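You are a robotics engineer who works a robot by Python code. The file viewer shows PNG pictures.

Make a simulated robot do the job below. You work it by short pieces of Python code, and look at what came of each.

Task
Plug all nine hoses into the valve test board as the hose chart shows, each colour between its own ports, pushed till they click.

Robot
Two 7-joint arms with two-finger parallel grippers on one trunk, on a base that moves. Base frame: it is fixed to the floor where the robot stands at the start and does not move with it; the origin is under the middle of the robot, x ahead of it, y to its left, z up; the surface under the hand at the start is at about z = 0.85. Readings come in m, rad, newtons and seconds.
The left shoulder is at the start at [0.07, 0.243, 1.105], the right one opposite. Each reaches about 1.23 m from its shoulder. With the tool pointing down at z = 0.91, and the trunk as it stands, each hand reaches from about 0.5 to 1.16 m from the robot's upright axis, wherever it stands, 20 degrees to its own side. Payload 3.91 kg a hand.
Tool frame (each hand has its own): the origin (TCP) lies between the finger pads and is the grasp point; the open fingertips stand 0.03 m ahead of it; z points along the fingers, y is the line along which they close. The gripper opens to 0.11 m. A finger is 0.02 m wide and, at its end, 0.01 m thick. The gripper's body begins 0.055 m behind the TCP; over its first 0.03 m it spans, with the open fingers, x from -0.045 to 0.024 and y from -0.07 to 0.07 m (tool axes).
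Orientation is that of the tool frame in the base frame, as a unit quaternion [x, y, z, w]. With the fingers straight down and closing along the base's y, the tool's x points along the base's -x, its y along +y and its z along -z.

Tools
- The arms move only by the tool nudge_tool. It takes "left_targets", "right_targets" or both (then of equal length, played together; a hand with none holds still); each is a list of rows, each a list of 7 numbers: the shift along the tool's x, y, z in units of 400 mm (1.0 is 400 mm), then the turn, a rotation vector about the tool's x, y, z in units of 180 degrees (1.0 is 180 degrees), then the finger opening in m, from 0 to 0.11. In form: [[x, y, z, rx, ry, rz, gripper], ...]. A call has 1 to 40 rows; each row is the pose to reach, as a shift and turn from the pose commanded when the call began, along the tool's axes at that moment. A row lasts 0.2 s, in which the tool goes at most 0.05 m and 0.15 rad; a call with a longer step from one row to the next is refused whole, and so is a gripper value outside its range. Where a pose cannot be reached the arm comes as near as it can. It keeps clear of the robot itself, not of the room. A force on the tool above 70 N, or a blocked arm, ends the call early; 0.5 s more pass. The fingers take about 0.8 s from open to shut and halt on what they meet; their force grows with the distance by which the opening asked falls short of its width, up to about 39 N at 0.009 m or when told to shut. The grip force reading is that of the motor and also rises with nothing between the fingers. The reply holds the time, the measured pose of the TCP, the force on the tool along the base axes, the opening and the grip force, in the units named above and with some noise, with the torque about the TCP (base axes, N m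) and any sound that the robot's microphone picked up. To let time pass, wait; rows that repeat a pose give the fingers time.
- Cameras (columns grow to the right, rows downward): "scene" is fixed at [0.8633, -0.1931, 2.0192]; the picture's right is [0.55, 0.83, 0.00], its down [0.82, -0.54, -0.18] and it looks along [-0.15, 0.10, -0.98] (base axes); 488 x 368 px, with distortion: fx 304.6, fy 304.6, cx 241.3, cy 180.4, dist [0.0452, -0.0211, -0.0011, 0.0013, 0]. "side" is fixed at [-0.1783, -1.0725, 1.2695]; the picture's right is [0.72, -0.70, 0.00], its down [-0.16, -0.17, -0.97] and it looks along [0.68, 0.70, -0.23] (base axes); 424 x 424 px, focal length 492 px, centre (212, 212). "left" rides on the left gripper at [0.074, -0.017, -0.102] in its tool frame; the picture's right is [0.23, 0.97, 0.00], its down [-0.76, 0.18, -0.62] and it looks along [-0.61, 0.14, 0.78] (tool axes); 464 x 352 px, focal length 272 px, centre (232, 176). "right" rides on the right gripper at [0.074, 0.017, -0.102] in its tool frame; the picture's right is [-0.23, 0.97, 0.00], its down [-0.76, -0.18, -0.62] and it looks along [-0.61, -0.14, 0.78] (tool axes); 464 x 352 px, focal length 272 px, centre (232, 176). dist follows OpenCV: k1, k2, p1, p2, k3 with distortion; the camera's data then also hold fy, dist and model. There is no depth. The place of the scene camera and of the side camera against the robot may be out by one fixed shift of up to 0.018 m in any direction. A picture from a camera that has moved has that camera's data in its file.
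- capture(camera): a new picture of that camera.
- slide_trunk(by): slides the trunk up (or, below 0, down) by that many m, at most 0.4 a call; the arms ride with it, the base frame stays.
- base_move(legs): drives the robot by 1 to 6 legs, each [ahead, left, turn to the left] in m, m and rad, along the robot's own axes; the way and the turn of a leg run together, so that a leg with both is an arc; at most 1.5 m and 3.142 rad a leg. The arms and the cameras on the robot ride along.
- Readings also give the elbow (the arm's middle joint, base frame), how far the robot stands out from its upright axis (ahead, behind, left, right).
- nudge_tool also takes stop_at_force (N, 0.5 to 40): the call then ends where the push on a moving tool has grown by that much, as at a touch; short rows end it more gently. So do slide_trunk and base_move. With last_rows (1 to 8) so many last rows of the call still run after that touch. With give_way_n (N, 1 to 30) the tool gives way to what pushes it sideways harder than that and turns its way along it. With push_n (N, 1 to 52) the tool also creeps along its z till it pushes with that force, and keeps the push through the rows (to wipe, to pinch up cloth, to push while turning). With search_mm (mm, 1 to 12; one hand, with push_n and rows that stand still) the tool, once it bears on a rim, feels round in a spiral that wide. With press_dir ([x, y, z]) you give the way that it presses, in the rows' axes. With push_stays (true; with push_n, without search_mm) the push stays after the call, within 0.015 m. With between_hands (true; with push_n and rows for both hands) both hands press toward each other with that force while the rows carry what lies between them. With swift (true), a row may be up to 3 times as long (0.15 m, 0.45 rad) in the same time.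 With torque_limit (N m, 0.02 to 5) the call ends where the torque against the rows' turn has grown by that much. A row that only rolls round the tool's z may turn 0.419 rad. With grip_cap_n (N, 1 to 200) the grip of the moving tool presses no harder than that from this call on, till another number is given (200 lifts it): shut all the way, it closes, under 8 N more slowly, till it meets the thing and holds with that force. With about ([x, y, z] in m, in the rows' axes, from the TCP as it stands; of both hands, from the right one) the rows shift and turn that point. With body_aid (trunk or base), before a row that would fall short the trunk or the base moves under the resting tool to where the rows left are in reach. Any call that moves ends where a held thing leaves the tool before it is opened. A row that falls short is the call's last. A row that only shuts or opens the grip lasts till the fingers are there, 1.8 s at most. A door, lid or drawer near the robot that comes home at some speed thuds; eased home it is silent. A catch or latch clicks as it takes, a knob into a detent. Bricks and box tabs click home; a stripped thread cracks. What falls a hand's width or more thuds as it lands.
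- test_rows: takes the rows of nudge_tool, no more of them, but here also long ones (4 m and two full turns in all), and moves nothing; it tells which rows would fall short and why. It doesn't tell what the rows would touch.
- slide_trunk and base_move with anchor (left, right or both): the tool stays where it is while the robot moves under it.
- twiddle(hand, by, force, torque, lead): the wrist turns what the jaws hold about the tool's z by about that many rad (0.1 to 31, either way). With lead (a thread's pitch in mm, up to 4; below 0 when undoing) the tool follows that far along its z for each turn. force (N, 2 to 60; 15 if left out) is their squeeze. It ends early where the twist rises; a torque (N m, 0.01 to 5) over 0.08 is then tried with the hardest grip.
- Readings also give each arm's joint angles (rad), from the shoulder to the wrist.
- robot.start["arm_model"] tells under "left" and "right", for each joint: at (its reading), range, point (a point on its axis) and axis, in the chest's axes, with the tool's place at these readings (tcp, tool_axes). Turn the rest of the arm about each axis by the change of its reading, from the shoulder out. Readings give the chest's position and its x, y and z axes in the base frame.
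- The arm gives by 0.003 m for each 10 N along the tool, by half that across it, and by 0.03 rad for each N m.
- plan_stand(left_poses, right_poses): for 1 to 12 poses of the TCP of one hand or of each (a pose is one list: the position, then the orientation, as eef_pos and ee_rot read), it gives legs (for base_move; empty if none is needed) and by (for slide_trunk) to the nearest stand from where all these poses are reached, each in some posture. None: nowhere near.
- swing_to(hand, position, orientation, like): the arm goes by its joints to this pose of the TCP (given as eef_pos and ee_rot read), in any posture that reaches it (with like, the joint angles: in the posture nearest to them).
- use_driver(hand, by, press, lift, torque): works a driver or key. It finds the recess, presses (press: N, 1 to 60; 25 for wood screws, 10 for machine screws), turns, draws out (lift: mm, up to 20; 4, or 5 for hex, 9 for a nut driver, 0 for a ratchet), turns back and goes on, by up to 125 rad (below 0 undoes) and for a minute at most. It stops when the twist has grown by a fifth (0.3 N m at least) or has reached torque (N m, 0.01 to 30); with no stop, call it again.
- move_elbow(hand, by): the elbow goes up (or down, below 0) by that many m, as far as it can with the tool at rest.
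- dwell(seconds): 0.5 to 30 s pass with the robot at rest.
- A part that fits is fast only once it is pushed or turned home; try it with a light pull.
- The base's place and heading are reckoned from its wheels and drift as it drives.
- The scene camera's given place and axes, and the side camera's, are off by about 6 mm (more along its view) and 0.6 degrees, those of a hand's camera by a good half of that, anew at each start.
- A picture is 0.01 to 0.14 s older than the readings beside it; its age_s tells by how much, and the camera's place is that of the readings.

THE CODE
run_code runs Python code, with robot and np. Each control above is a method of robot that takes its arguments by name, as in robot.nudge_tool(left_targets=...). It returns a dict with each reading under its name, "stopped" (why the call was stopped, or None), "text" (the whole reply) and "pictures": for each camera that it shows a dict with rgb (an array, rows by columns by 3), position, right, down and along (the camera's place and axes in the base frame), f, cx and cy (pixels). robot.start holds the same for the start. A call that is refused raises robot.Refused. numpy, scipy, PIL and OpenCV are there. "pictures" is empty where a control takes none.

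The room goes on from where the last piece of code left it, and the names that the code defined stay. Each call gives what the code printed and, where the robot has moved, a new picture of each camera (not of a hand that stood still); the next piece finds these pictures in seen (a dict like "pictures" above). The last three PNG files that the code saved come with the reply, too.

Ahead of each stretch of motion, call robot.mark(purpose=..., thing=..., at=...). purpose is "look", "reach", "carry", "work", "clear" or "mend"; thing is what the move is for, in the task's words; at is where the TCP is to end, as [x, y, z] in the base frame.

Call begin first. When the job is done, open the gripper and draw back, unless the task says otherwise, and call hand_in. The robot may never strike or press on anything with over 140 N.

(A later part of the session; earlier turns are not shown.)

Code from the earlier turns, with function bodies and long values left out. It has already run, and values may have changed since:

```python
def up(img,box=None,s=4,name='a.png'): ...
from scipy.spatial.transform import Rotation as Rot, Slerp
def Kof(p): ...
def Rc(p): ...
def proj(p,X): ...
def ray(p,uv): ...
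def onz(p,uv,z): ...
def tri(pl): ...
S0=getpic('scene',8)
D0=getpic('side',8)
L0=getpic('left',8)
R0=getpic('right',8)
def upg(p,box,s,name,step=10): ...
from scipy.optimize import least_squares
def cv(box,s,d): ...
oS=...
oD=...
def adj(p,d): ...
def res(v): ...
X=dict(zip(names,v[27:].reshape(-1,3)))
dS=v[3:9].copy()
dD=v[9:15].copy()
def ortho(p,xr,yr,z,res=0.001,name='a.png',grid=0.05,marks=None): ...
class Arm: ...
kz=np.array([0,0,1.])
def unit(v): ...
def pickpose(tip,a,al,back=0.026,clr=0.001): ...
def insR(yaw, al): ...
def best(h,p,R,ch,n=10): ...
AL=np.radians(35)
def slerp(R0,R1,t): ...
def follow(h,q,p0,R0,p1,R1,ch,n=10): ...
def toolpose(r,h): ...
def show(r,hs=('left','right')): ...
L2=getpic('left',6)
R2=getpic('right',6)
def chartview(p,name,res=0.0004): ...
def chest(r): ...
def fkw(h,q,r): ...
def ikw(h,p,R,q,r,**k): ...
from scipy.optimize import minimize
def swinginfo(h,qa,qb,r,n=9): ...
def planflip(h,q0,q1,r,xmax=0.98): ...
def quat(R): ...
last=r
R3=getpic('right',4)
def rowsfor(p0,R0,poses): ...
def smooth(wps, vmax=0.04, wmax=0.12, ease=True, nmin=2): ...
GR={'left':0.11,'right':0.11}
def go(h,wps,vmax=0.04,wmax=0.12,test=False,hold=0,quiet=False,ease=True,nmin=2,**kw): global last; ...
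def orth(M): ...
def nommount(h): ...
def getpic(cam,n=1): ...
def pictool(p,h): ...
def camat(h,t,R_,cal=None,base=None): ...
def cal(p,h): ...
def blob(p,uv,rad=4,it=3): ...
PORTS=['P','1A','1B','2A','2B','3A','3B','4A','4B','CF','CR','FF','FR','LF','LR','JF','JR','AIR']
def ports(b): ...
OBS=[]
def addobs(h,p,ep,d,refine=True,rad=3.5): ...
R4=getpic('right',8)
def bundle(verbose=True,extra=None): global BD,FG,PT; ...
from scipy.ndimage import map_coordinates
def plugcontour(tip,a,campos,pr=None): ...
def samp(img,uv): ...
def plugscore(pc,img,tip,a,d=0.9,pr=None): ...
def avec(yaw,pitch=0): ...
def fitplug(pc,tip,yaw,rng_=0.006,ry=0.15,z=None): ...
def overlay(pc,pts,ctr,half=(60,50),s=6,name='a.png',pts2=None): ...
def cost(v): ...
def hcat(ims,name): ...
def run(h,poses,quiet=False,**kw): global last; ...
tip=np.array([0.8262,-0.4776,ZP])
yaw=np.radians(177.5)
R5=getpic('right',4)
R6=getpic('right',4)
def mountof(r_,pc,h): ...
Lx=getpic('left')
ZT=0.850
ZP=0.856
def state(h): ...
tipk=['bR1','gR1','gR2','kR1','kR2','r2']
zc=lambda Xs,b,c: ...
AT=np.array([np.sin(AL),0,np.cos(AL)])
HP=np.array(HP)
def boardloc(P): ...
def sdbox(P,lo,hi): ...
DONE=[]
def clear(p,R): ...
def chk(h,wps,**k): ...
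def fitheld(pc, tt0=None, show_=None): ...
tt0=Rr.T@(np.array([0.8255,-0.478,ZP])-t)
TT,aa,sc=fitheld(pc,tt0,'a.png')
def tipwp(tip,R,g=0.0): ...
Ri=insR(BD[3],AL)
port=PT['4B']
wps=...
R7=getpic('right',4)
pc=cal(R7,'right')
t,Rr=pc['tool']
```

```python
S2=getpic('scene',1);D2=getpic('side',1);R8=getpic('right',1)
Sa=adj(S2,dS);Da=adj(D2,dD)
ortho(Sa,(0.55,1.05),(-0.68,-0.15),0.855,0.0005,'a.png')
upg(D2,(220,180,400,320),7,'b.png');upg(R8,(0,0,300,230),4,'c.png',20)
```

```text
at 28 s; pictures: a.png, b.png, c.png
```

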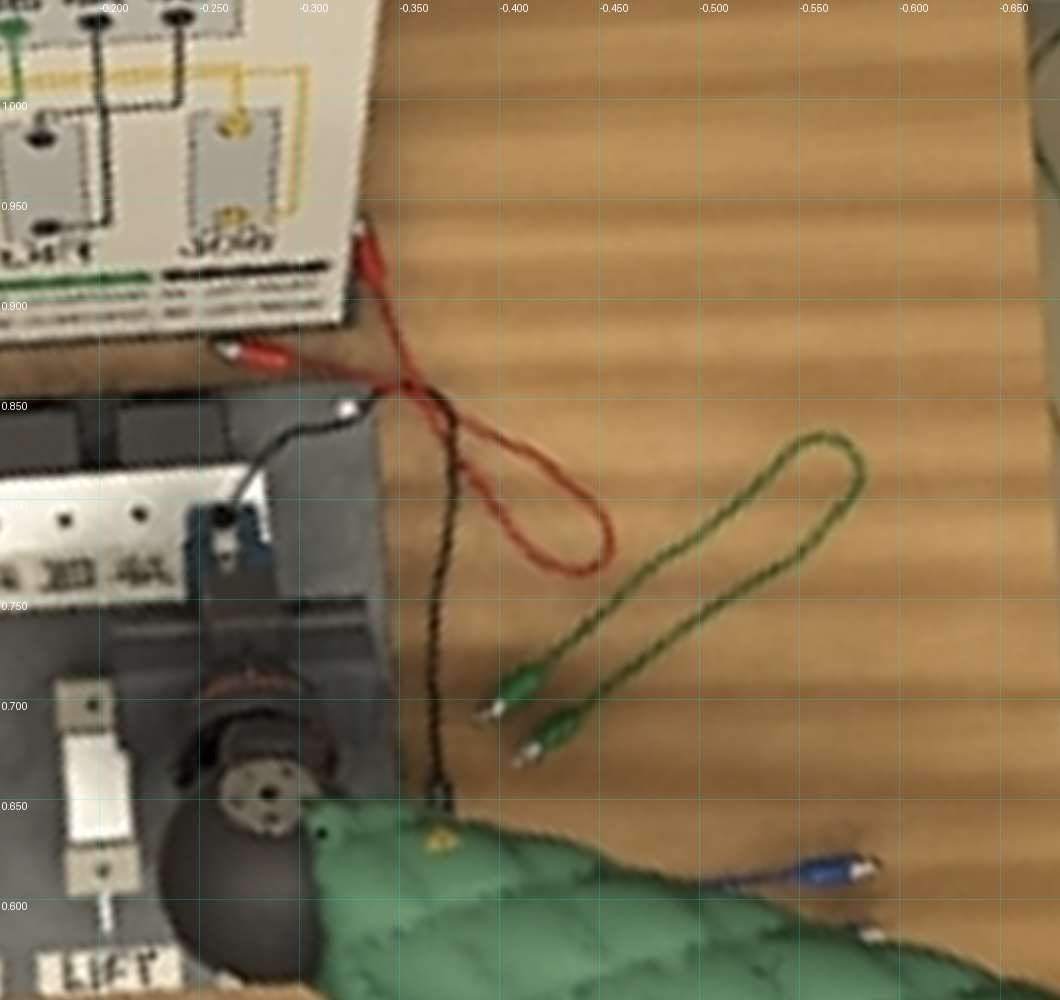

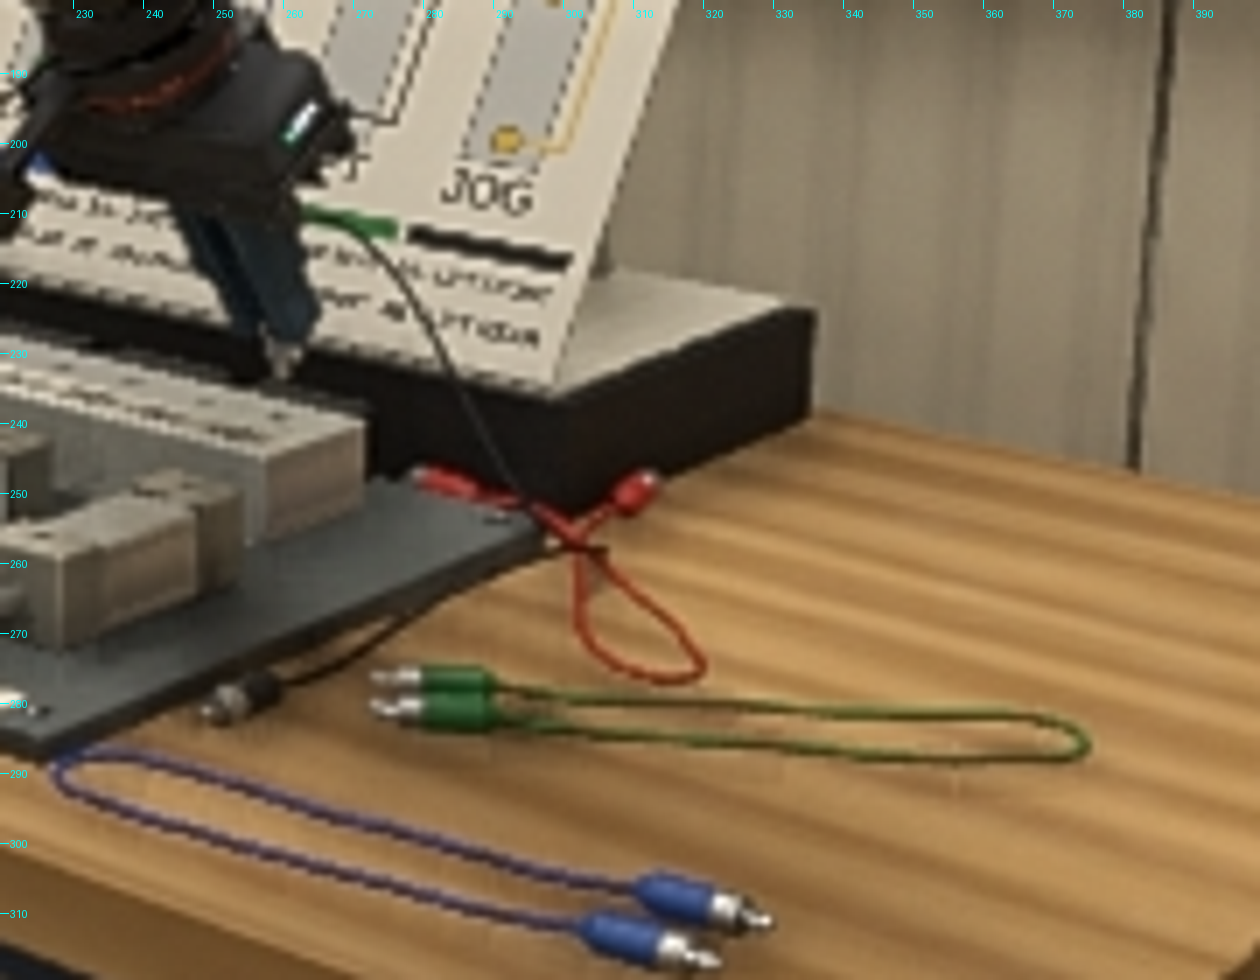

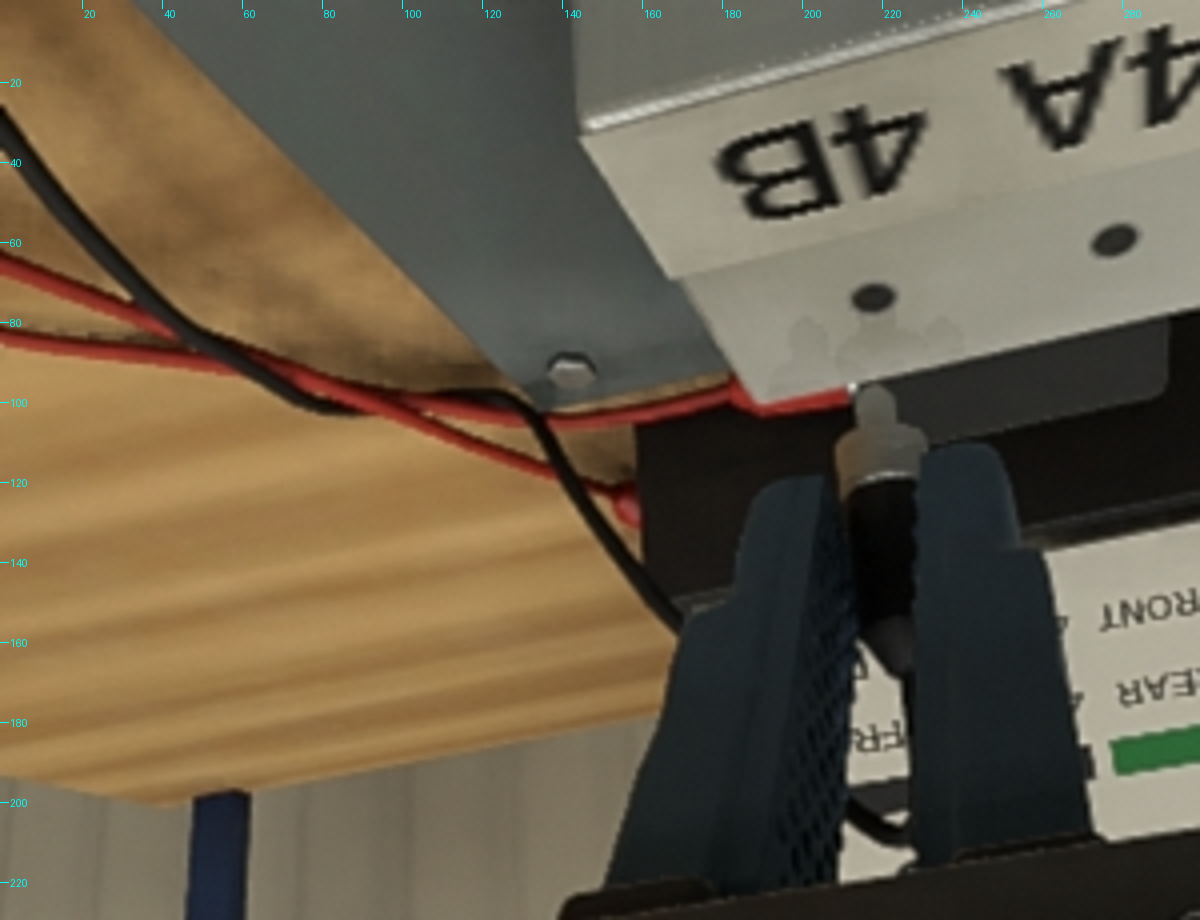

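```python
R7=getpic('right',4)
def blob2(p,X_,rad=0.0055,it=4):
    # dark centroid of a port, found in its own plane; returns the pixel of its centre
    img=p['rgb'].astype(float).mean(2);c=np.array(X_,float);g=np.arange(-rad,rad+1e-9,0.00025);A_,B_=np.meshgrid(g,g);m=A_**2+B_**2<=rad**2
    for _ in range(it):
        uv=proj(p,c+np.stack([A_,B_,0*A_],-1));w=map_coordinates(img,[uv[...,1]-0.5,uv[...,0]-0.5],order=1,mode='nearest')
        bg=np.percentile(w[m],75);lo=w[m].min();ww=np.clip((bg-w)/(bg-lo+1e-6)-0.25,0,0.5)*m
        c=c+[(ww*A_).sum()/ww.sum(),(ww*B_).sum()/ww.sum(),0]
    return c,np.sqrt(ww.sum()/0.5*0.00025**2/np.pi)*2,bg-lo
pc=cal(R7,'right');d={}
for k in['4B','4A','3B','3A']:
    c,dia,con=blob2(pc,PT[k]+[0.003,0,0]);print(k,((c-PT[k])*1e3).round(1),round(dia*1e3,1),round(con));d[k]=proj(pc,c)
d['bFR']=np.array([499,323])/3.5
OBS.append(('right',R7,1,d));bundle(extra=zc)
pc=cal(R6,'right');t,Rr=pc['tool'];tp_,yw_,_=fitplug(cal(R5,'right'),tip,yaw,0.003);tt0=Rr.T@(tp_-t);tt0[1]=0
print(fitheld(pc,tt0));pc=cal(R7,'right');TT,aa,_=fitheld(pc,tt0,'a.png');t,Rr=pc['tool'];port=PT['4B'];print(TT,aa,'tip-port',((t+Rr@TT-port)*1e3).round(1),port)
```

```text
4B [2.9 0.6 0. ] 6.5 107
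4A [2.7 0.7 0. ] 6.6 114
3B [2.7 0.9 0. ] 6.4 123
3A [2.7 1.1 0. ] 6.4 125
  view right max px 0.35 kR2 [ 0.  -0.  -0.   0.1  0.1 -0.2]
  view right max px 0.92 bFR [-0.   0.   0.   0.2  0.2  0.2]
  view right max px 0.27 bFR [ 0.  -0.   0.  -0.1 -0.2 -0.1]
  view right max px 0.46 r2 [ 0.2 -0.  -0.1 -0.1 -0.3 -0.1]
  view right max px 0.94 r2 [-0.2 -0.1 -0.  -0.1  0.1  0.2]
  view left max px 0.14 2A [ 0.   0.  -0.   0.1 -0.1 -0.1]
  view right max px 0.32 r2 [ 0.2  0.3 -0.   0.1 -0.1 -0.2]
  view right max px 0.16 4B [-0.2 -0.1 -0.1 -0.   0.2 -0. ]
cal L [-1.8  0.  -0.4 -1.5 -3.9 -5.5] R [-3.6  3.8  0.3 -3.2 -1.8 -4.7] 
 sd [0.6 0.5 0.8 2.5 4.  2.5 0.4 0.2 0.6 1.1 1.2 1.7] 
 finger [ 9.5  1.  29.6] odo [-1.6  1.9 -2.8] 
 board [ 0.7923 -0.1082  0.8992  0.056   0.0359  0.01    0.0899 -0.0902 -0.1701
 -0.13    0.184 ] [0.7 0.4 0.7 2.7 0.1 0.4 0.2 0.5 0.5 4.  4. ]
(array([0.01100132, 0.00028594, 0.04992523]), array([0.57355457, 0.00873195, 0.81912081]), np.float64(8.974184957339492))
[ 1.13964156e-02 -9.88065269e-05  5.04894939e-02] [0.57357441 0.00265617 0.81914915] tip-port [ 1.1 -1.8 14.6] [ 0.80032862 -0.25174528  0.89922258]
at 28 s; pictures: a.png
```

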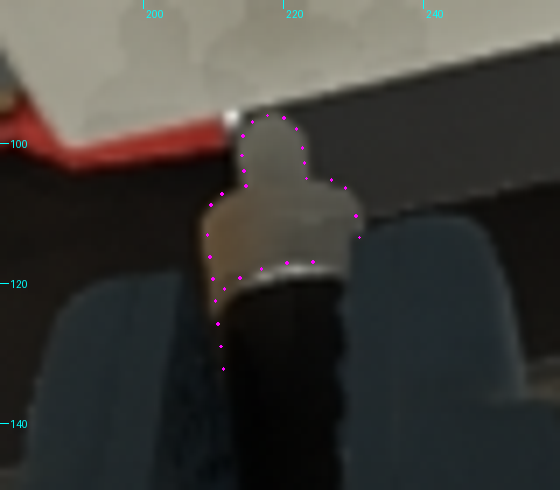

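```python
Ri=insR(BD[3],AL)
w=tipwp(port+[0,0,0.003],Ri);robot.mark(purpose='carry',thing='black hose',at=w[0].round(3).tolist())
r=go('right',[w],vmax=0.005,hold=1)
R9=getpic('right',3);pc=cal(R9,'right');t,Rr=pc['tool']
print(fitheld(pc,TT),'tip-port',((t+Rr@TT-port)*1e3).round(1))
for k in['4A','3B','3A']:
    c,dia,con=blob2(pc,PT[k]);print(k,((c-PT[k])*1e3).round(1),round(dia*1e3,1),round(con))
overlay(pc,[port+0.00325*avec(a) for a in np.arange(12)*np.pi/6]+[t+Rr@TT],(220,105),(45,35),8,'a.png')
```

```text
t=29.6 stopped=None
 right p=[ 0.7812 -0.253   0.9487] F=[ 0.  -0.6  0.3] w=0.0110 gf=38.8 q=[ 1.11  1.05 -1.87  2.22  0.25 -1.1   1.57] elb=[ 0.53 -0.7   1.31]
  err mm [-1.2  1.  -1.2] deg [ 0.18 -0.06 -0.03]
   ["right joints allow a turn about the tool's z of: [3.142, -5.061]"]
(array([ 0.01081019, -0.00028406,  0.04965228]), array([0.57354338, 0.01073579, 0.81910484]), np.float64(7.4565533822535235)) tip-port [-1.2  1.1  1.9]
4A [-2.4  0.   0. ] 6.3 112
3B [-2.4 -0.4  0. ] 6.3 112
3A [-2.4 -0.7  0. ] 6.1 120
at 30 s; pictures: scene, right, side, a.png
```

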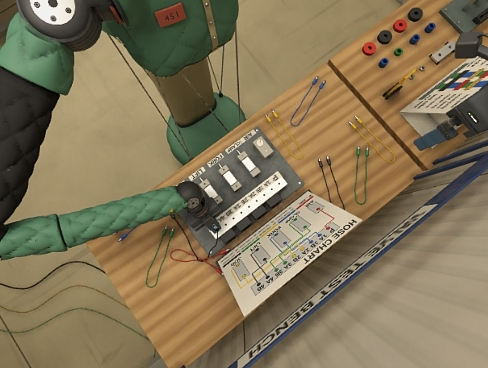

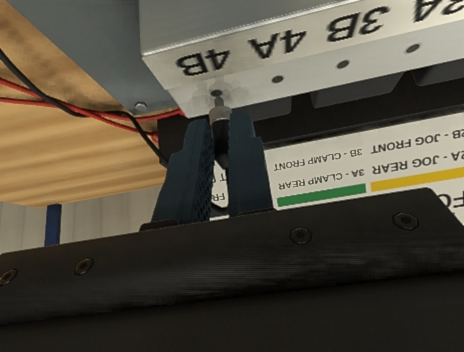

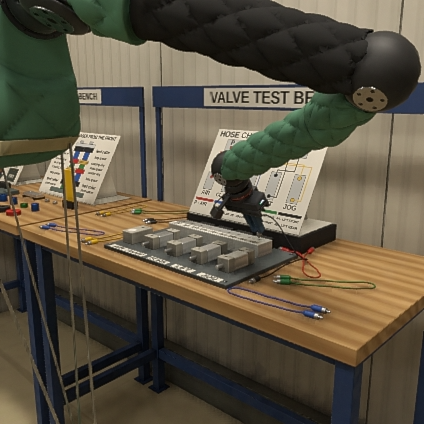

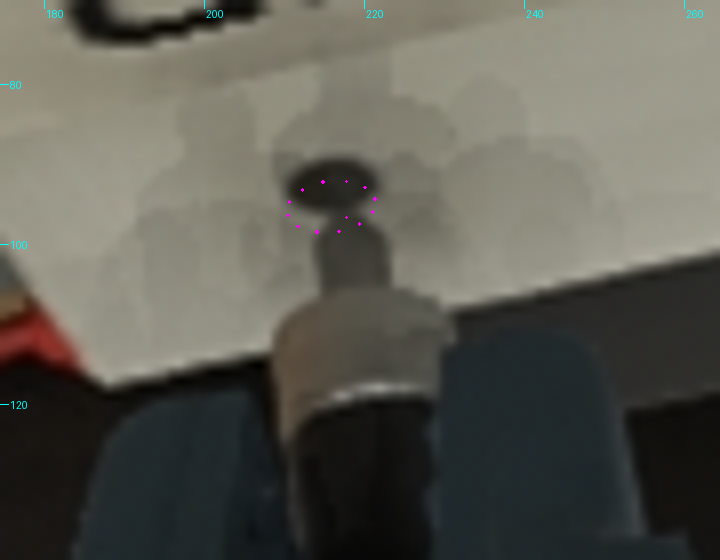

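```python
def pnp(pc,keys,guess=None,verbose=True,extra=None):
    # refine the tool pose of a hand picture from the ports that it shows
    h=pc['cam'];t,R_=pc['tool'];ob={}
    for k in keys:
        uv=proj(pc,PT[k])
        if not(8<uv[0]<456 and 8<uv[1]<215): continue
        c,dia,con=blob2(pc,PT[k] if guess is None else PT[k]+guess,0.007);c,dia,con=blob2(pc,c)
        ok=0.0054<dia<0.0074 and con>25
        if verbose: print('   ',k,((c-PT[k])*1e3).round(1)[:2],round(dia*1e3,1),round(con),'' if ok else 'REJ')
        if ok: ob[k]=proj(pc,c)
    def mk(v): return camat(h,t+v[:3],Rot.from_rotvec(v[3:]).as_matrix()@R_,base=pc)
    def f(v):
        q=mk(v);return np.concatenate([v[:3]/0.0012,v[3:]/0.003]+[(proj(q,PT[k])-uv)/0.15 for k,uv in ob.items()]+([extra(q)] if extra else []))
    s=least_squares(f,np.zeros(6),x_scale=0.001,loss='soft_l1');sd=np.sqrt(np.diag(np.linalg.inv(s.jac.T@s.jac)))
    if verbose: print('  pnp d',(s.x*1e3).round(1),'sd',(sd[:3]*1e3).round(1),'res',np.abs(s.fun[6:]).max().round(1) if ob else None)
    q=mk(s.x);q['ob']=ob;return q
for P_ in(R7,R9):
    pc=pnp(cal(P_,'right'),['4B','4A','3B','3A'] if P_ is R7 else ['4A','3B','3A']);t,Rr=pc['tool'];T_,aa,_=fitheld(pc,TT);print(t,T_,'tip-port',((t+Rr@T_-port)*1e3).round(1))
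```

```text
4B [0.4 0.2] 6.4 107 
    4A [0.3 0.1] 6.5 114 
    3B [0.3 0.1] 6.4 123 
    3A [0.3 0.2] 6.4 125 
  pnp d [-0.3 -0.1 -0.1 -0.3  0.1 -0.9] sd [0.3 0.2 0.2] res 0.5
[ 0.7814806  -0.25471067  0.96160794] [ 1.13950513e-02 -9.80226881e-05  5.04875454e-02] tip-port [ 0.8 -1.9 14.5]
    4A [-2.4  0. ] 6.3 112 
    3B [-2.4 -0.4] 6.3 112 
    3A [-2.4 -0.7] 6.1 120 
  pnp d [ 1.1 -0.2  0.9  0.1 -0.3 -0.5] sd [0.4 0.1 0.3] res 0.1
[ 0.78059217 -0.25197742  0.94985225] [ 0.01081019 -0.00028406  0.04965228] tip-port [-0.1  0.7  3.8]
at 30 s; pictures: none, as the robot has not moved
```

```python
EST={}
def measured(h):
    a,A_=pictool(robot.capture(camera=h)['pictures'][h],h);b,B_=toolpose(last,h);return (a+b)/2,slerp(A_,B_,0.5)
def state(h): return EST[h] if h in EST else measured(h)
def upd(h,r,p0,tgt):
    m,M=measured(h)
    if r['stopped']: EST[h]=(m,slerp(tgt[1],M,0.5) if Rot.from_matrix(tgt[1].T@M).magnitude()<0.015 else M);return
    w=0.6 if np.linalg.norm(tgt[0]-p0)>0.1 else 0.1
    if np.linalg.norm(m-tgt[0])>0.006: w=1
    EST[h]=(tgt[0]+w*(m-tgt[0]),slerp(tgt[1],M,max(w,0.3)))
def report(r,h,tgt):
    t,Rr=toolpose(r,h)
    ex=[l for l in r['text'].split('\n') if not l.startswith(('left_','right_','t:','trunk travel','robot x','stands out','chest','right joints allow','left joints allow'))]
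    print('t=%.1f %s F=%s w=%.4f gf=%.0f err=%s mm %.1f deg q=%s elb=%s'%(r['t'],h,np.round(r[h+'_ft_force'],1),r[h+'_gripper_width'],r[h+'_gripper_force'],((t-tgt[0])*1e3).round(1),np.degrees(Rot.from_matrix(Rr@tgt[1].T).magnitude()),np.round(r[h+'_joint angles'],2),np.round(r[h+'_elbow'],2)),ex if ex else '')
def run(h,poses,quiet=False,**kw):
    global last
    p0,R0=state(h);ps=p0
    while poses:
        ch_,poses=poses[:40],poses[40:]
        r=robot.nudge_tool(**{h+'_targets':rowsfor(p0,R0,ch_)},**kw);last=r;GR[h]=ch_[-1][2]
        if r['stopped']: break
        p0,R0=ch_[-1][:2]
    upd(h,r,ps,ch_[-1])
    if not quiet: report(r,h,ch_[-1])
    return r
def go(h,wps,vmax=0.04,wmax=0.12,test=False,hold=0,ease=True,nmin=2,**kw):
    p0,R0=state(h);poses=smooth([(p0,R0,GR[h])]+list(wps),vmax,wmax,ease,nmin);poses+=[poses[-1]]*hold
    if test:
        r=robot.test_rows(**{h+'_targets':rowsfor(p0,R0,poses if len(poses)<=40 else [poses[int(i)] for i in np.linspace(0,len(poses)-1,40)])});print('test',len(poses),r['text']);return r
    return run(h,poses,**kw)
EST['right']=pc['tool'];TT=T_
t,Rr=EST['right'];w=(port-Rr@TT,Rr,0)
robot.mark(purpose='work',thing='black hose',at=(w[0]-0.009*kz).round(3).tolist())
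r=run('right',[(w[0]+d*1e-3*kz,Rr,0) for d in np.arange(2.5,-13.1,-1.2)],stop_at_force=20)
print('tip-port',((EST['right'][0]+EST['right'][1]@TT-port)*1e3).round(1),r['right_moment'])
pc=cal(getpic('right',2),'right');upg(pc,(160,60,290,170),6,'a.png',20)
```

```text
t=32.5 right F=[ 4.2 -0.9  8.6] w=0.0114 gf=40 err=[ 0.1 -0.6  1.8] mm 0.7 deg q=[ 1.08  1.04 -1.87  2.2   0.21 -1.09  1.58] elb=[ 0.52 -0.69  1.3 ] ['heard: snap']
tip-port [  0.2  -0.1 -11.6] [-0.05, -0.32, -0.05]
at 33 s; pictures: scene, right, side, a.png
```

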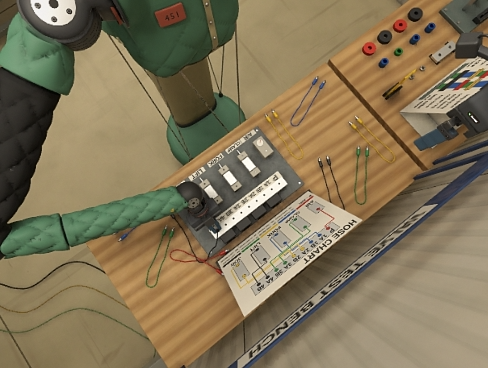

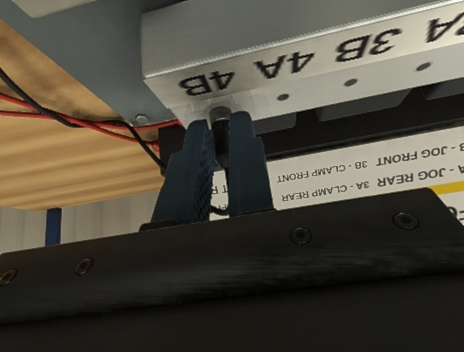

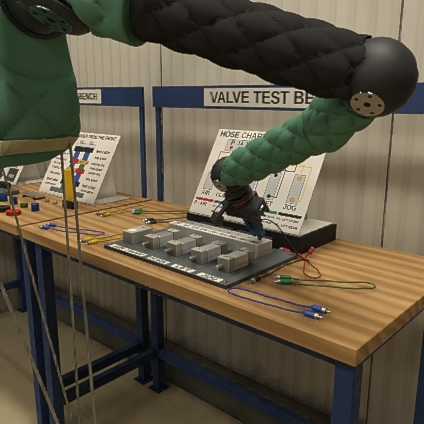

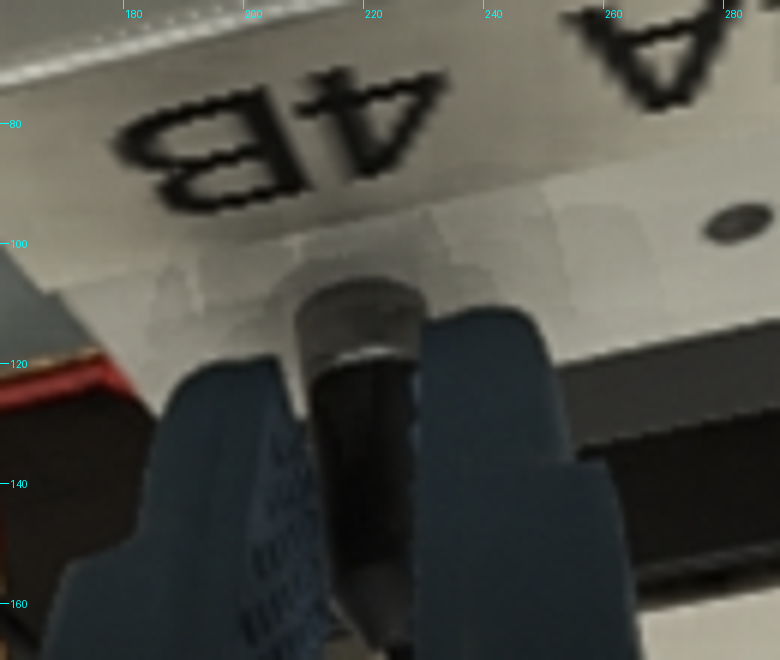

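```python
t,Rr=state('right')
r=run('right',[(t+d*1e-3*kz,Rr,0) for d in (2.5,4.5,5.6,5.6,5.6)])
pc=pnp(cal(getpic('right',2),'right'),['4A','3B','3A']);t,Rr=pc['tool'];print('tip-port',((t+Rr@TT-port)*1e3).round(1))
upg(pc,(160,60,290,170),6,'a.png',20)
```

```text
t=33.6 right F=[ 6.1  1.1 -6. ] w=0.0114 gf=39 err=[ 0.4 -0.7 -3.9] mm 0.1 deg q=[ 1.08  1.04 -1.86  2.2   0.22 -1.09  1.58] elb=[ 0.52 -0.69  1.3 ] 
    4A [-1.9 -1.4] 6.1 118 
    3B [-1.7 -1.6] 6.3 106 
    3A [-1.5 -1.7] 6.1 118 
  pnp d [ 1.   1.4  0.6 -2.2 -0.4  0.6] sd [0.4 0.1 0.3] res 0.3
tip-port [ 0.6 -0.2 -8.5]
at 34 s; pictures: scene, side, a.png
```

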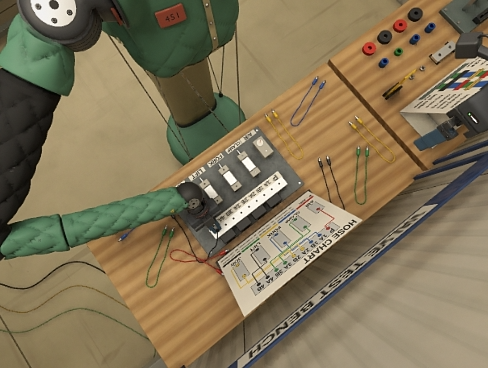

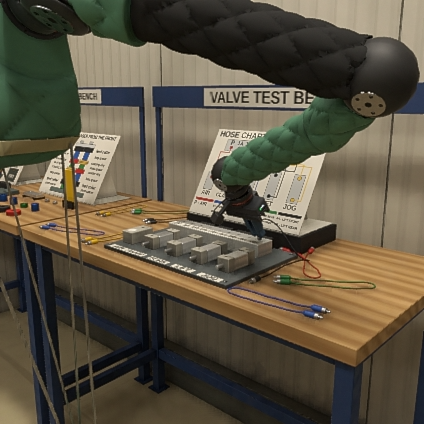

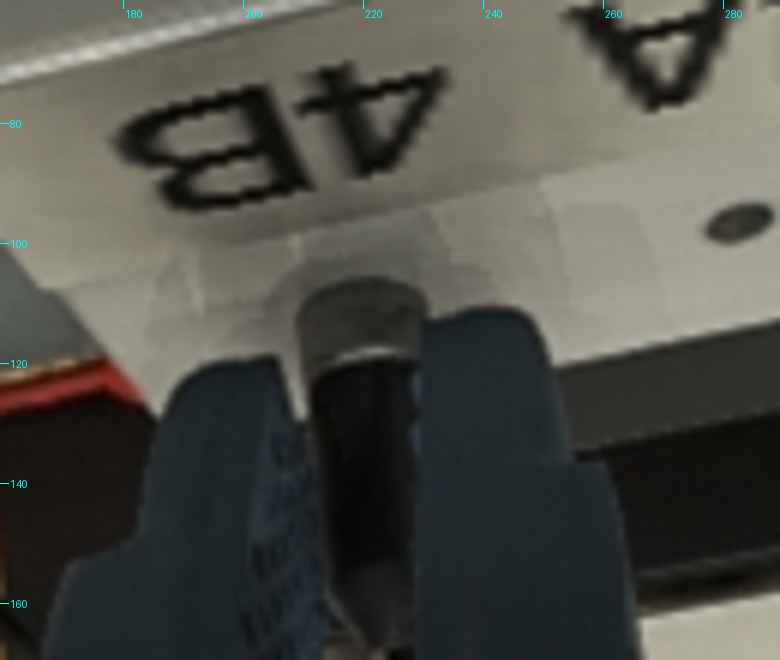

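```python
DONE.append('4B')
# refit fixed cameras to the present board frame
def fitfixed(c,o,d0):
    mp={'P':'P','A1':'1A','B1':'1B','A2':'2A','B2':'2B','A3':'3A','B3':'3B','A4':'4A','B4':'4B','LF':'LF','LR':'LR','FF':'FF','FR':'FR','JF':'JF','CF':'CF','AIR':'AIR'}
    pr=[(PT[mp[k]],uv) for k,uv in o.items() if k in mp]
    off=PT['2B']-np.array([0.7885,-0.111,0.8985]);off[2]=-0.0015
    pr+=[(X[k]+off,uv) for k,uv in o.items() if k not in mp and k in X]
    P_=np.array([a for a,b in pr]);U=np.array([b for a,b in pr])
    s=least_squares(lambda d:np.r_[(proj(adj(c,d),P_)-U).ravel()/0.5,(d-d0)/0.01],d0,loss='soft_l1');print(np.abs(s.fun[:-6]).mean()*0.5);return s.x
dS=fitfixed(S0,oS,dS);dD=fitfixed(D0,oD,dD)
def fixed(cam,n=2): return adj(getpic(cam,n),dS if cam=='scene' else dD)
Da=fixed('side');Sa=fixed('scene')
hcat([upg(Da,(220,240,330,300),7,None),ortho(Sa,(0.55,0.97),(-0.55,-0.22),0.856,0.0007,None)],'a.png')
print(onz(Da,(249,281.7),ZP),onz(Da,(260.4,277.6),ZP))
```

```text
0.21381719279033806
0.26746209258898596
[ 0.62959454 -0.3651357   0.856     ] [ 0.66866396 -0.36658052  0.856     ]
at 34 s; pictures: a.png
```

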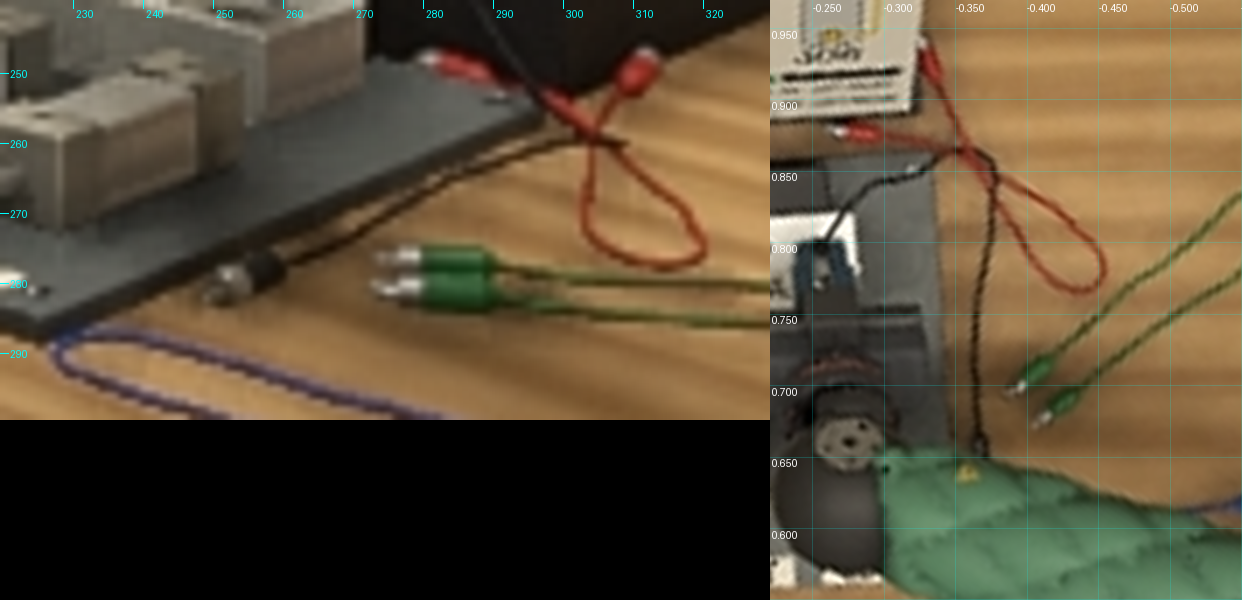

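```python
tip=np.array([0.6296,-0.3651,ZP]);yaw=np.pi-0.03
p,R=pickpose(tip,avec(yaw),AL,back=0.026,clr=0.0004)
print({k:round(float(v),3) for k,v in clear(p,R).items()})
t,Rr=state('right');t=t-0.002*kz
wps=[(t-0.045*Rr[:,2]+0.005*kz,Rr,0.022),(np.array([0.70,-0.34,1.03]),slerp(Rr,R,0.45),0.022),(p+[0.01,-0.005,0.08],R,0.02),(p+[0.004,0,0.04],R,0.02)]
chk('right',wps);rt=go('right',wps,test=True)
upg(D2,(215,165,300,240),9,'a.png')
```

```text
{'bench': 0.02, 'plate': 0.008, 'manifold': 0.02, 'air': 0.348, 'cyl': 0.009, 'chart': 0.049, 'banner': 0.293, 'wall': 0.268, 'plug4B': 0.041}
clear {'manifold': 0.039, 'cyl': 0.033}
test 17 every row is in reach
at 34 s; pictures: scene, side, a.png
```

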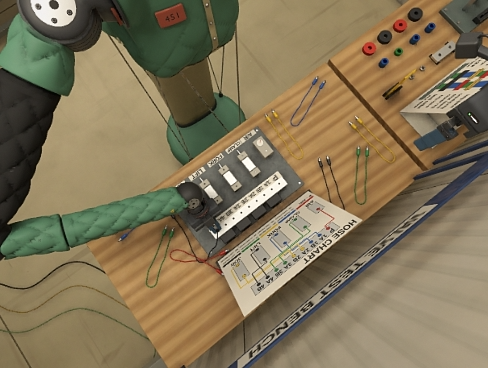

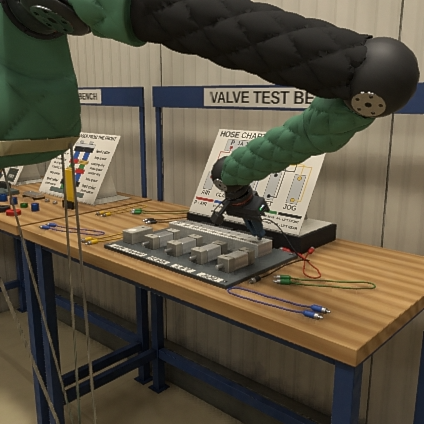

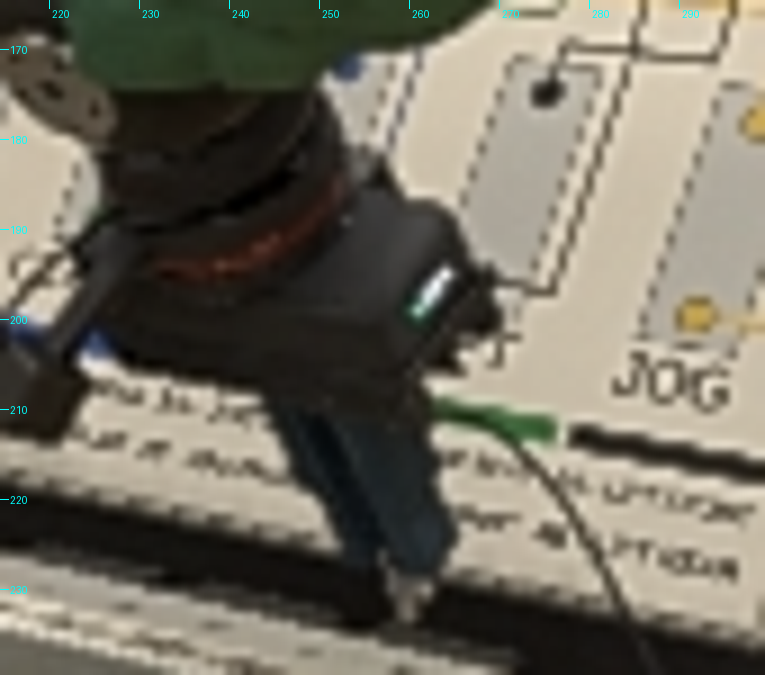

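```python
def release(h,w=0.022,dz=-0.002):
    t,Rr=state(h);t=t+dz*kz;return [(t,Rr,w)]*3+[(t-0.008*Rr[:,2],Rr,w)],t,Rr
rel,t,Rr=release('right')
robot.mark(purpose='clear',thing='black hose',at=wps[0][0].round(3).tolist())
r=run('right',rel+smooth([rel[-1],wps[0]],vmax=0.02,ease=False))
robot.mark(purpose='reach',thing='black hose',at=wps[-1][0].round(3).tolist())
r=go('right',wps[1:])
def look(h,n=2):
    P_=getpic(h,n);t,Rr=state(h);return camat(h,t,Rr,base=P_)
pc=look('right');tp_,yw_,sc=fitplug(pc,tip,yaw);print(tp_,np.degrees(yw_),sc)
overlay(pc,plugcontour(tp_,avec(yw_),pc['position'])[0],proj(pc,tp_-0.022*avec(yw_)),(70,55),5)
```

```text
t=35.5 right F=[ 0.2  0.1 -0.2] w=0.0222 gf=0 err=[-1.5 -0.2 -1.3] mm 0.4 deg q=[ 1.13  1.09 -1.88  2.31  0.26 -1.14  1.57] elb=[ 0.51 -0.71  1.33] 
t=39.2 right F=[ 0.8  0.1 -0.3] w=0.0204 gf=0 err=[-1.4 -0.8 -1. ] mm 0.5 deg q=[ 1.22  0.99 -1.97  1.78  1.92 -1.61  0.74] elb=[ 0.56 -0.68  1.33] 
[ 0.62719528 -0.36996313  0.856     ] 183.50236528151964 8.617204408398973
at 39 s; pictures: scene, right, side, a.png
```

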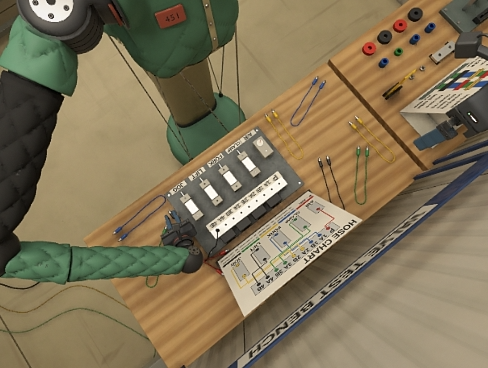

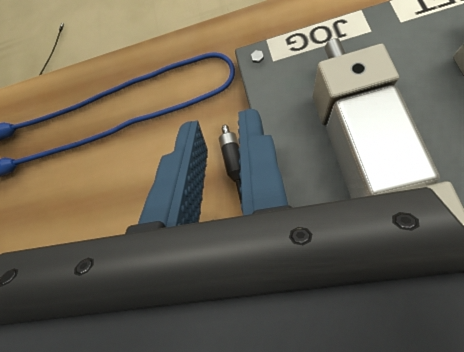

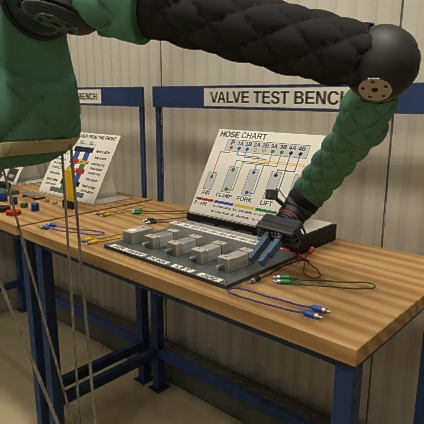

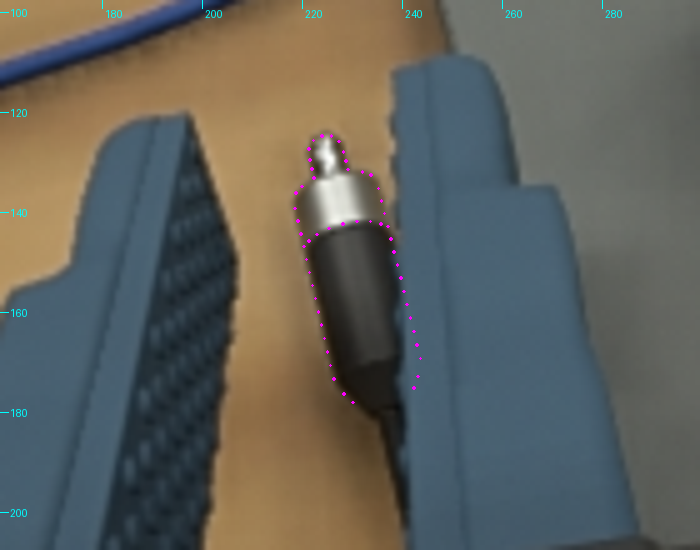

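```python
UT=np.array([np.cos(AL),0,-np.sin(AL)]);U0={'right':-0.0190,'left':-0.0190}
HELD={}
def pick(h,tip,yaw,thing,w=0.022,back=0.026,zt=None,name='a.png'):
    p,R=pickpose(tip,avec(yaw),AL,back=back,clr=0.0)
    if zt is not None: p=p+(zt-ZT)*kz
    robot.mark(purpose='reach',thing=thing,at=p.round(3).tolist())
    t,Rr=state(h);wp=[(t,Rr,GR[h])]
    if t[2]-p[2]>0.024: wp.append((p+0.018*kz,R,w))
    poses=smooth(wp+[(p+0.003*kz,R,w)],vmax=0.005,wmax=0.06,ease=False)+[(p+d*1e-3*kz,R,w) for d in(2,1.2,0.5,-0.2,-0.9,-1.6,-2.3,-3,-3.7,-4.4)]
    r=run(h,poses,stop_at_force=3)
    t,Rr=state(h);dz=t[2]-p[2];print('  touch at %.1f mm'%(dz*1e3))
    if not r['stopped'] or abs(dz)>0.003: print('UNEXPECTED');return False
    t=np.array([p[0],p[1],t[2]]);EST[h]=(t,R)
    r=run(h,[(t+0.0004*kz,R,0.0)]*5)
    pc=look(h);tt0=U0[h]*UT+(0.0205+back)*AT
    T_,aa,sc=fitheld(pc,tt0,name);HELD[h]=T_;print('  held',(T_*1e3).round(1),'s=%.1f'%(T_@AT*1e3),aa.round(3),round(sc,1))
    return 0.0100<r[h+'_gripper_width']<0.0128
print(TT@AT)
ok=pick('right',tp_,yw_,'black hose',w=0.020)
```

```text
0.046873233238400064
t=42.8 right F=[ 0.3 -0.2  0.3] w=0.0201 gf=0 err=[ 0.5 -1.8  5.7] mm 0.5 deg q=[ 1.18  0.94 -1.99  1.72  1.86 -1.61  0.69] elb=[ 0.58 -0.66  1.31] ["stopped in row 16 (right hand): the force on the tool changed by as much as was asked; the commanded pose now lies on the row's line, as far along as the tool got"]
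  touch at 0.2 mm
t=44.4 right F=[0.7 0.2 1.6] w=0.0118 gf=39 err=[ 0.3 -1.8  0.3] mm 0.8 deg q=[ 1.18  0.94 -1.99  1.72  1.86 -1.61  0.69] elb=[ 0.58 -0.66  1.31] 
  held [10.3  0.1 47.8] s=45.1 [0.574 0.006 0.819] 8.9
at 44 s; pictures: scene, right, side, a.png
```

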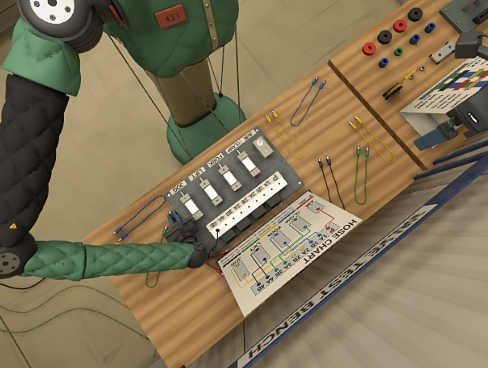

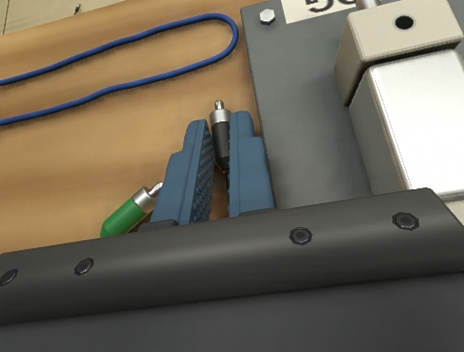

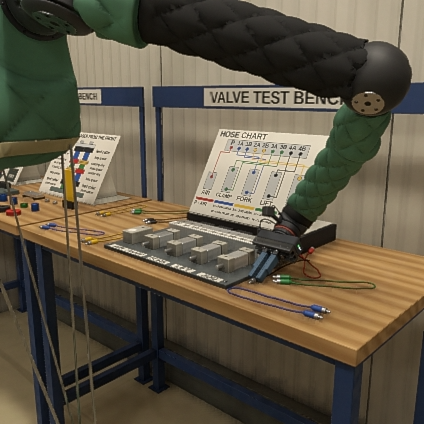

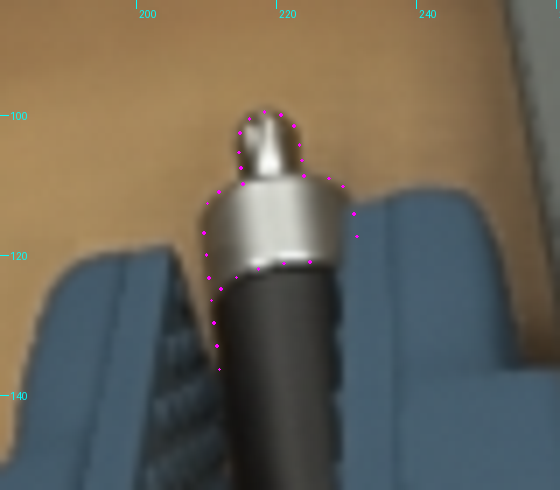

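```python
def tipw(h,tip,R): return (np.array(tip)-R@HELD[h],R,0.0)
h='right';t,Rr=state(h);Ri=insR(BD[3],AL);port=PT['LR']
wps=[(t+[0.01,0,0.045],Rr,0),tipw(h,[0.685,-0.33,0.935],slerp(Rr,Ri,0.5)),tipw(h,port+[0,-0.03,0.03],slerp(Rr,Ri,0.95)),tipw(h,port+[0,0,0.014],Ri)]
o=chk(h,wps);rt=go(h,wps,test=True)
if min(o.values())>0.005 and 'every row' in rt['text']:
    robot.mark(purpose='carry',thing='black hose',at=wps[-1][0].round(3).tolist())
    r=go(h,wps,vmax=0.03,wmax=0.10)
    pc=pnp(look(h),[k for k in PORTS if k not in DONE]);t,Rr=pc['tool'];T_,aa,sc=fitheld(pc,HELD[h]);print(T_,aa,sc,'tip-port',((t+Rr@T_-port)*1e3).round(1))
    overlay(pc,list(PT.values())+[t+Rr@T_],(232,120),(232,120),3,'a.png')
```

```text
clear {'plate': 0.029, 'manifold': 0.03, 'cyl': 0.012, 'plug4B': 0.035}
test 16 every row is in reach
t=48.8 right F=[ 0.7  0.  -0.3] w=0.0118 gf=38 err=[-0.7  1.9  0.4] mm 0.1 deg q=[ 1.05  0.97 -1.92  2.38  0.14 -1.32  1.69] elb=[ 0.54 -0.67  1.28] 
    1B [ 0.2 -0.7] 5.4 118 
    2A [-0.  -0.9] 5.5 116 
    2B [-0.5 -1.2] 5.8 104 
    3A [-0.6 -1.1] 5.6 108 
    3B [-14.4   0. ] 7.1 3 REJ
    4A [-2.   7.5] 6.3 3 REJ
    FR [-0.1 -1.6] 6.2 129 
    LR [-0.3 -1.2] 6.0 90 
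    JR [-0.5 -0.1] 5.9 143 
  pnp d [-0.7  1.7  0.8 -5.1  0.6 -5. ] sd [0.1 0.1 0.1] res 0.7
[ 0.01006089 -0.00012999  0.04749393] [ 0.57357578 -0.00151495  0.8191511 ] 6.76210363834644 tip-port [-1.   1.8 15.4]
at 49 s; pictures: scene, right, side, a.png
```

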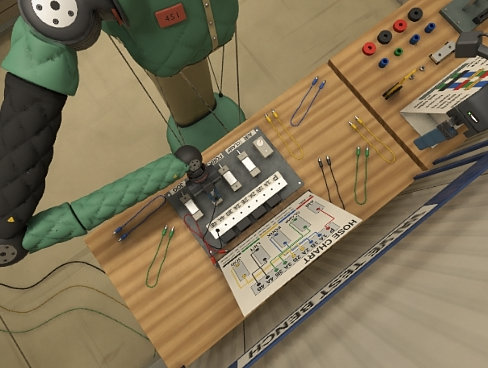

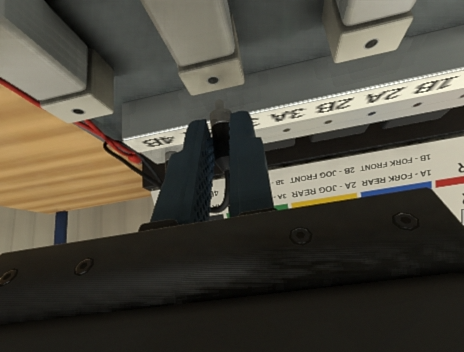

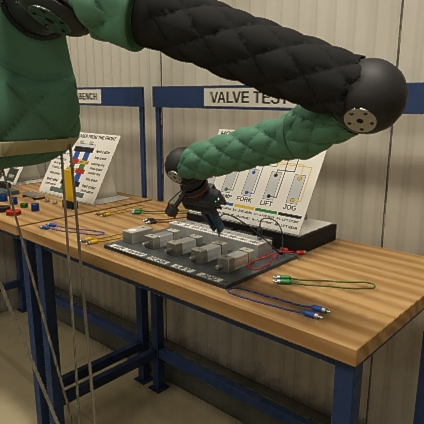

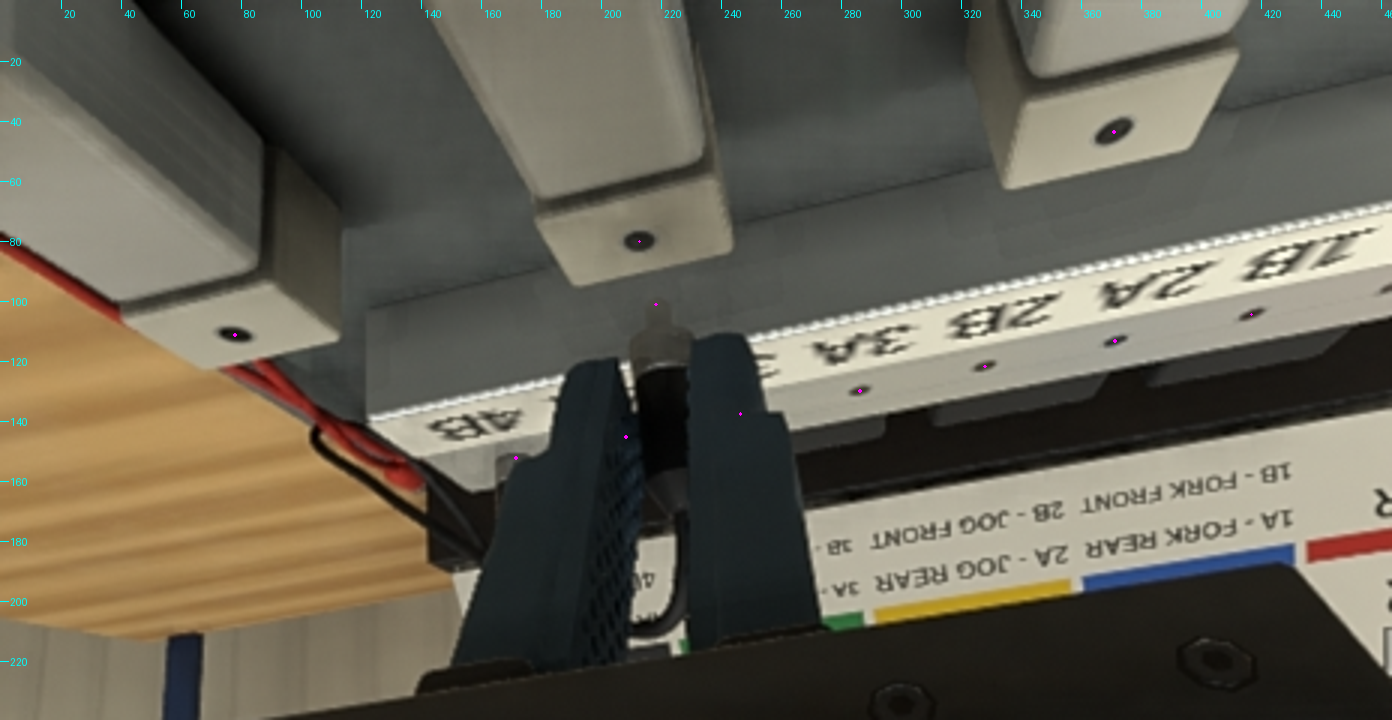

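```python
def insert(h,key,thing,pc,T_,depth=12.6,off=(0,0)):
    port=PT[key];EST[h]=pc['tool'];t,Rr=EST[h];HELD[h]=T_
    a=Rr@AT;Rn=Rot.from_rotvec(np.cross(a,-kz)).as_matrix()@Rr
    w=port+[off[0],off[1],0]-Rn@T_;hgt=(t+Rr@T_-port)[2]*1e3
    robot.mark(purpose='work',thing=thing,at=(w-0.009*kz).round(3).tolist())
    hs=list(np.linspace(hgt,4,max(2,int(np.ceil((hgt-4)/4))+1))[1:])
    poses=[(w+d*1e-3*kz,Rn,0) for d in hs+list(np.linspace(2.5,-depth,12))]
    r=run(h,poses,stop_at_force=20)
    if 'snap' not in r['text'] or r['stopped']: print('NO CLEAN SNAP');return False
    EST[h]=poses[-1][:2];t=poses[-1][0]
    r=run(h,[(t+d*1e-3*kz,Rn,0) for d in (2.5,4.5,5.2,5.2)]);EST[h]=(t+0.0052*kz,Rn)
    ok=r[h+'_ft_force'][2]<-2
    if ok: DONE.append(key)
    print('holds' if ok else 'CHECK');return ok
OBS.append(('right',pc,1,pc['ob']))
ok=insert(h,'LR','black hose',pc,T_)
Sa=fixed('scene');Da=fixed('side')
hcat([upg(Da,(200,195,330,300),6,None),ortho(Sa,(0.55,0.99),(-0.50,-0.15),0.856,0.0007,None)],'a.png')
```

```text
t=52.1 right F=[-3.   1.8 10.4] w=0.0118 gf=39 err=[-0.5 -1.4  3.3] mm 0.7 deg q=[ 1.01  0.97 -1.92  2.34  0.09 -1.28  1.7 ] elb=[ 0.54 -0.67  1.27] ['heard: snap']
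t=53.0 right F=[-3.5  1.2 -6. ] w=0.0118 gf=39 err=[-0.1 -1.4 -1.7] mm 0.4 deg q=[ 1.03  0.97 -1.93  2.34  0.11 -1.28  1.7 ] elb=[ 0.54 -0.67  1.27] 
holds
at 53 s; pictures: scene, right, side, a.png
```

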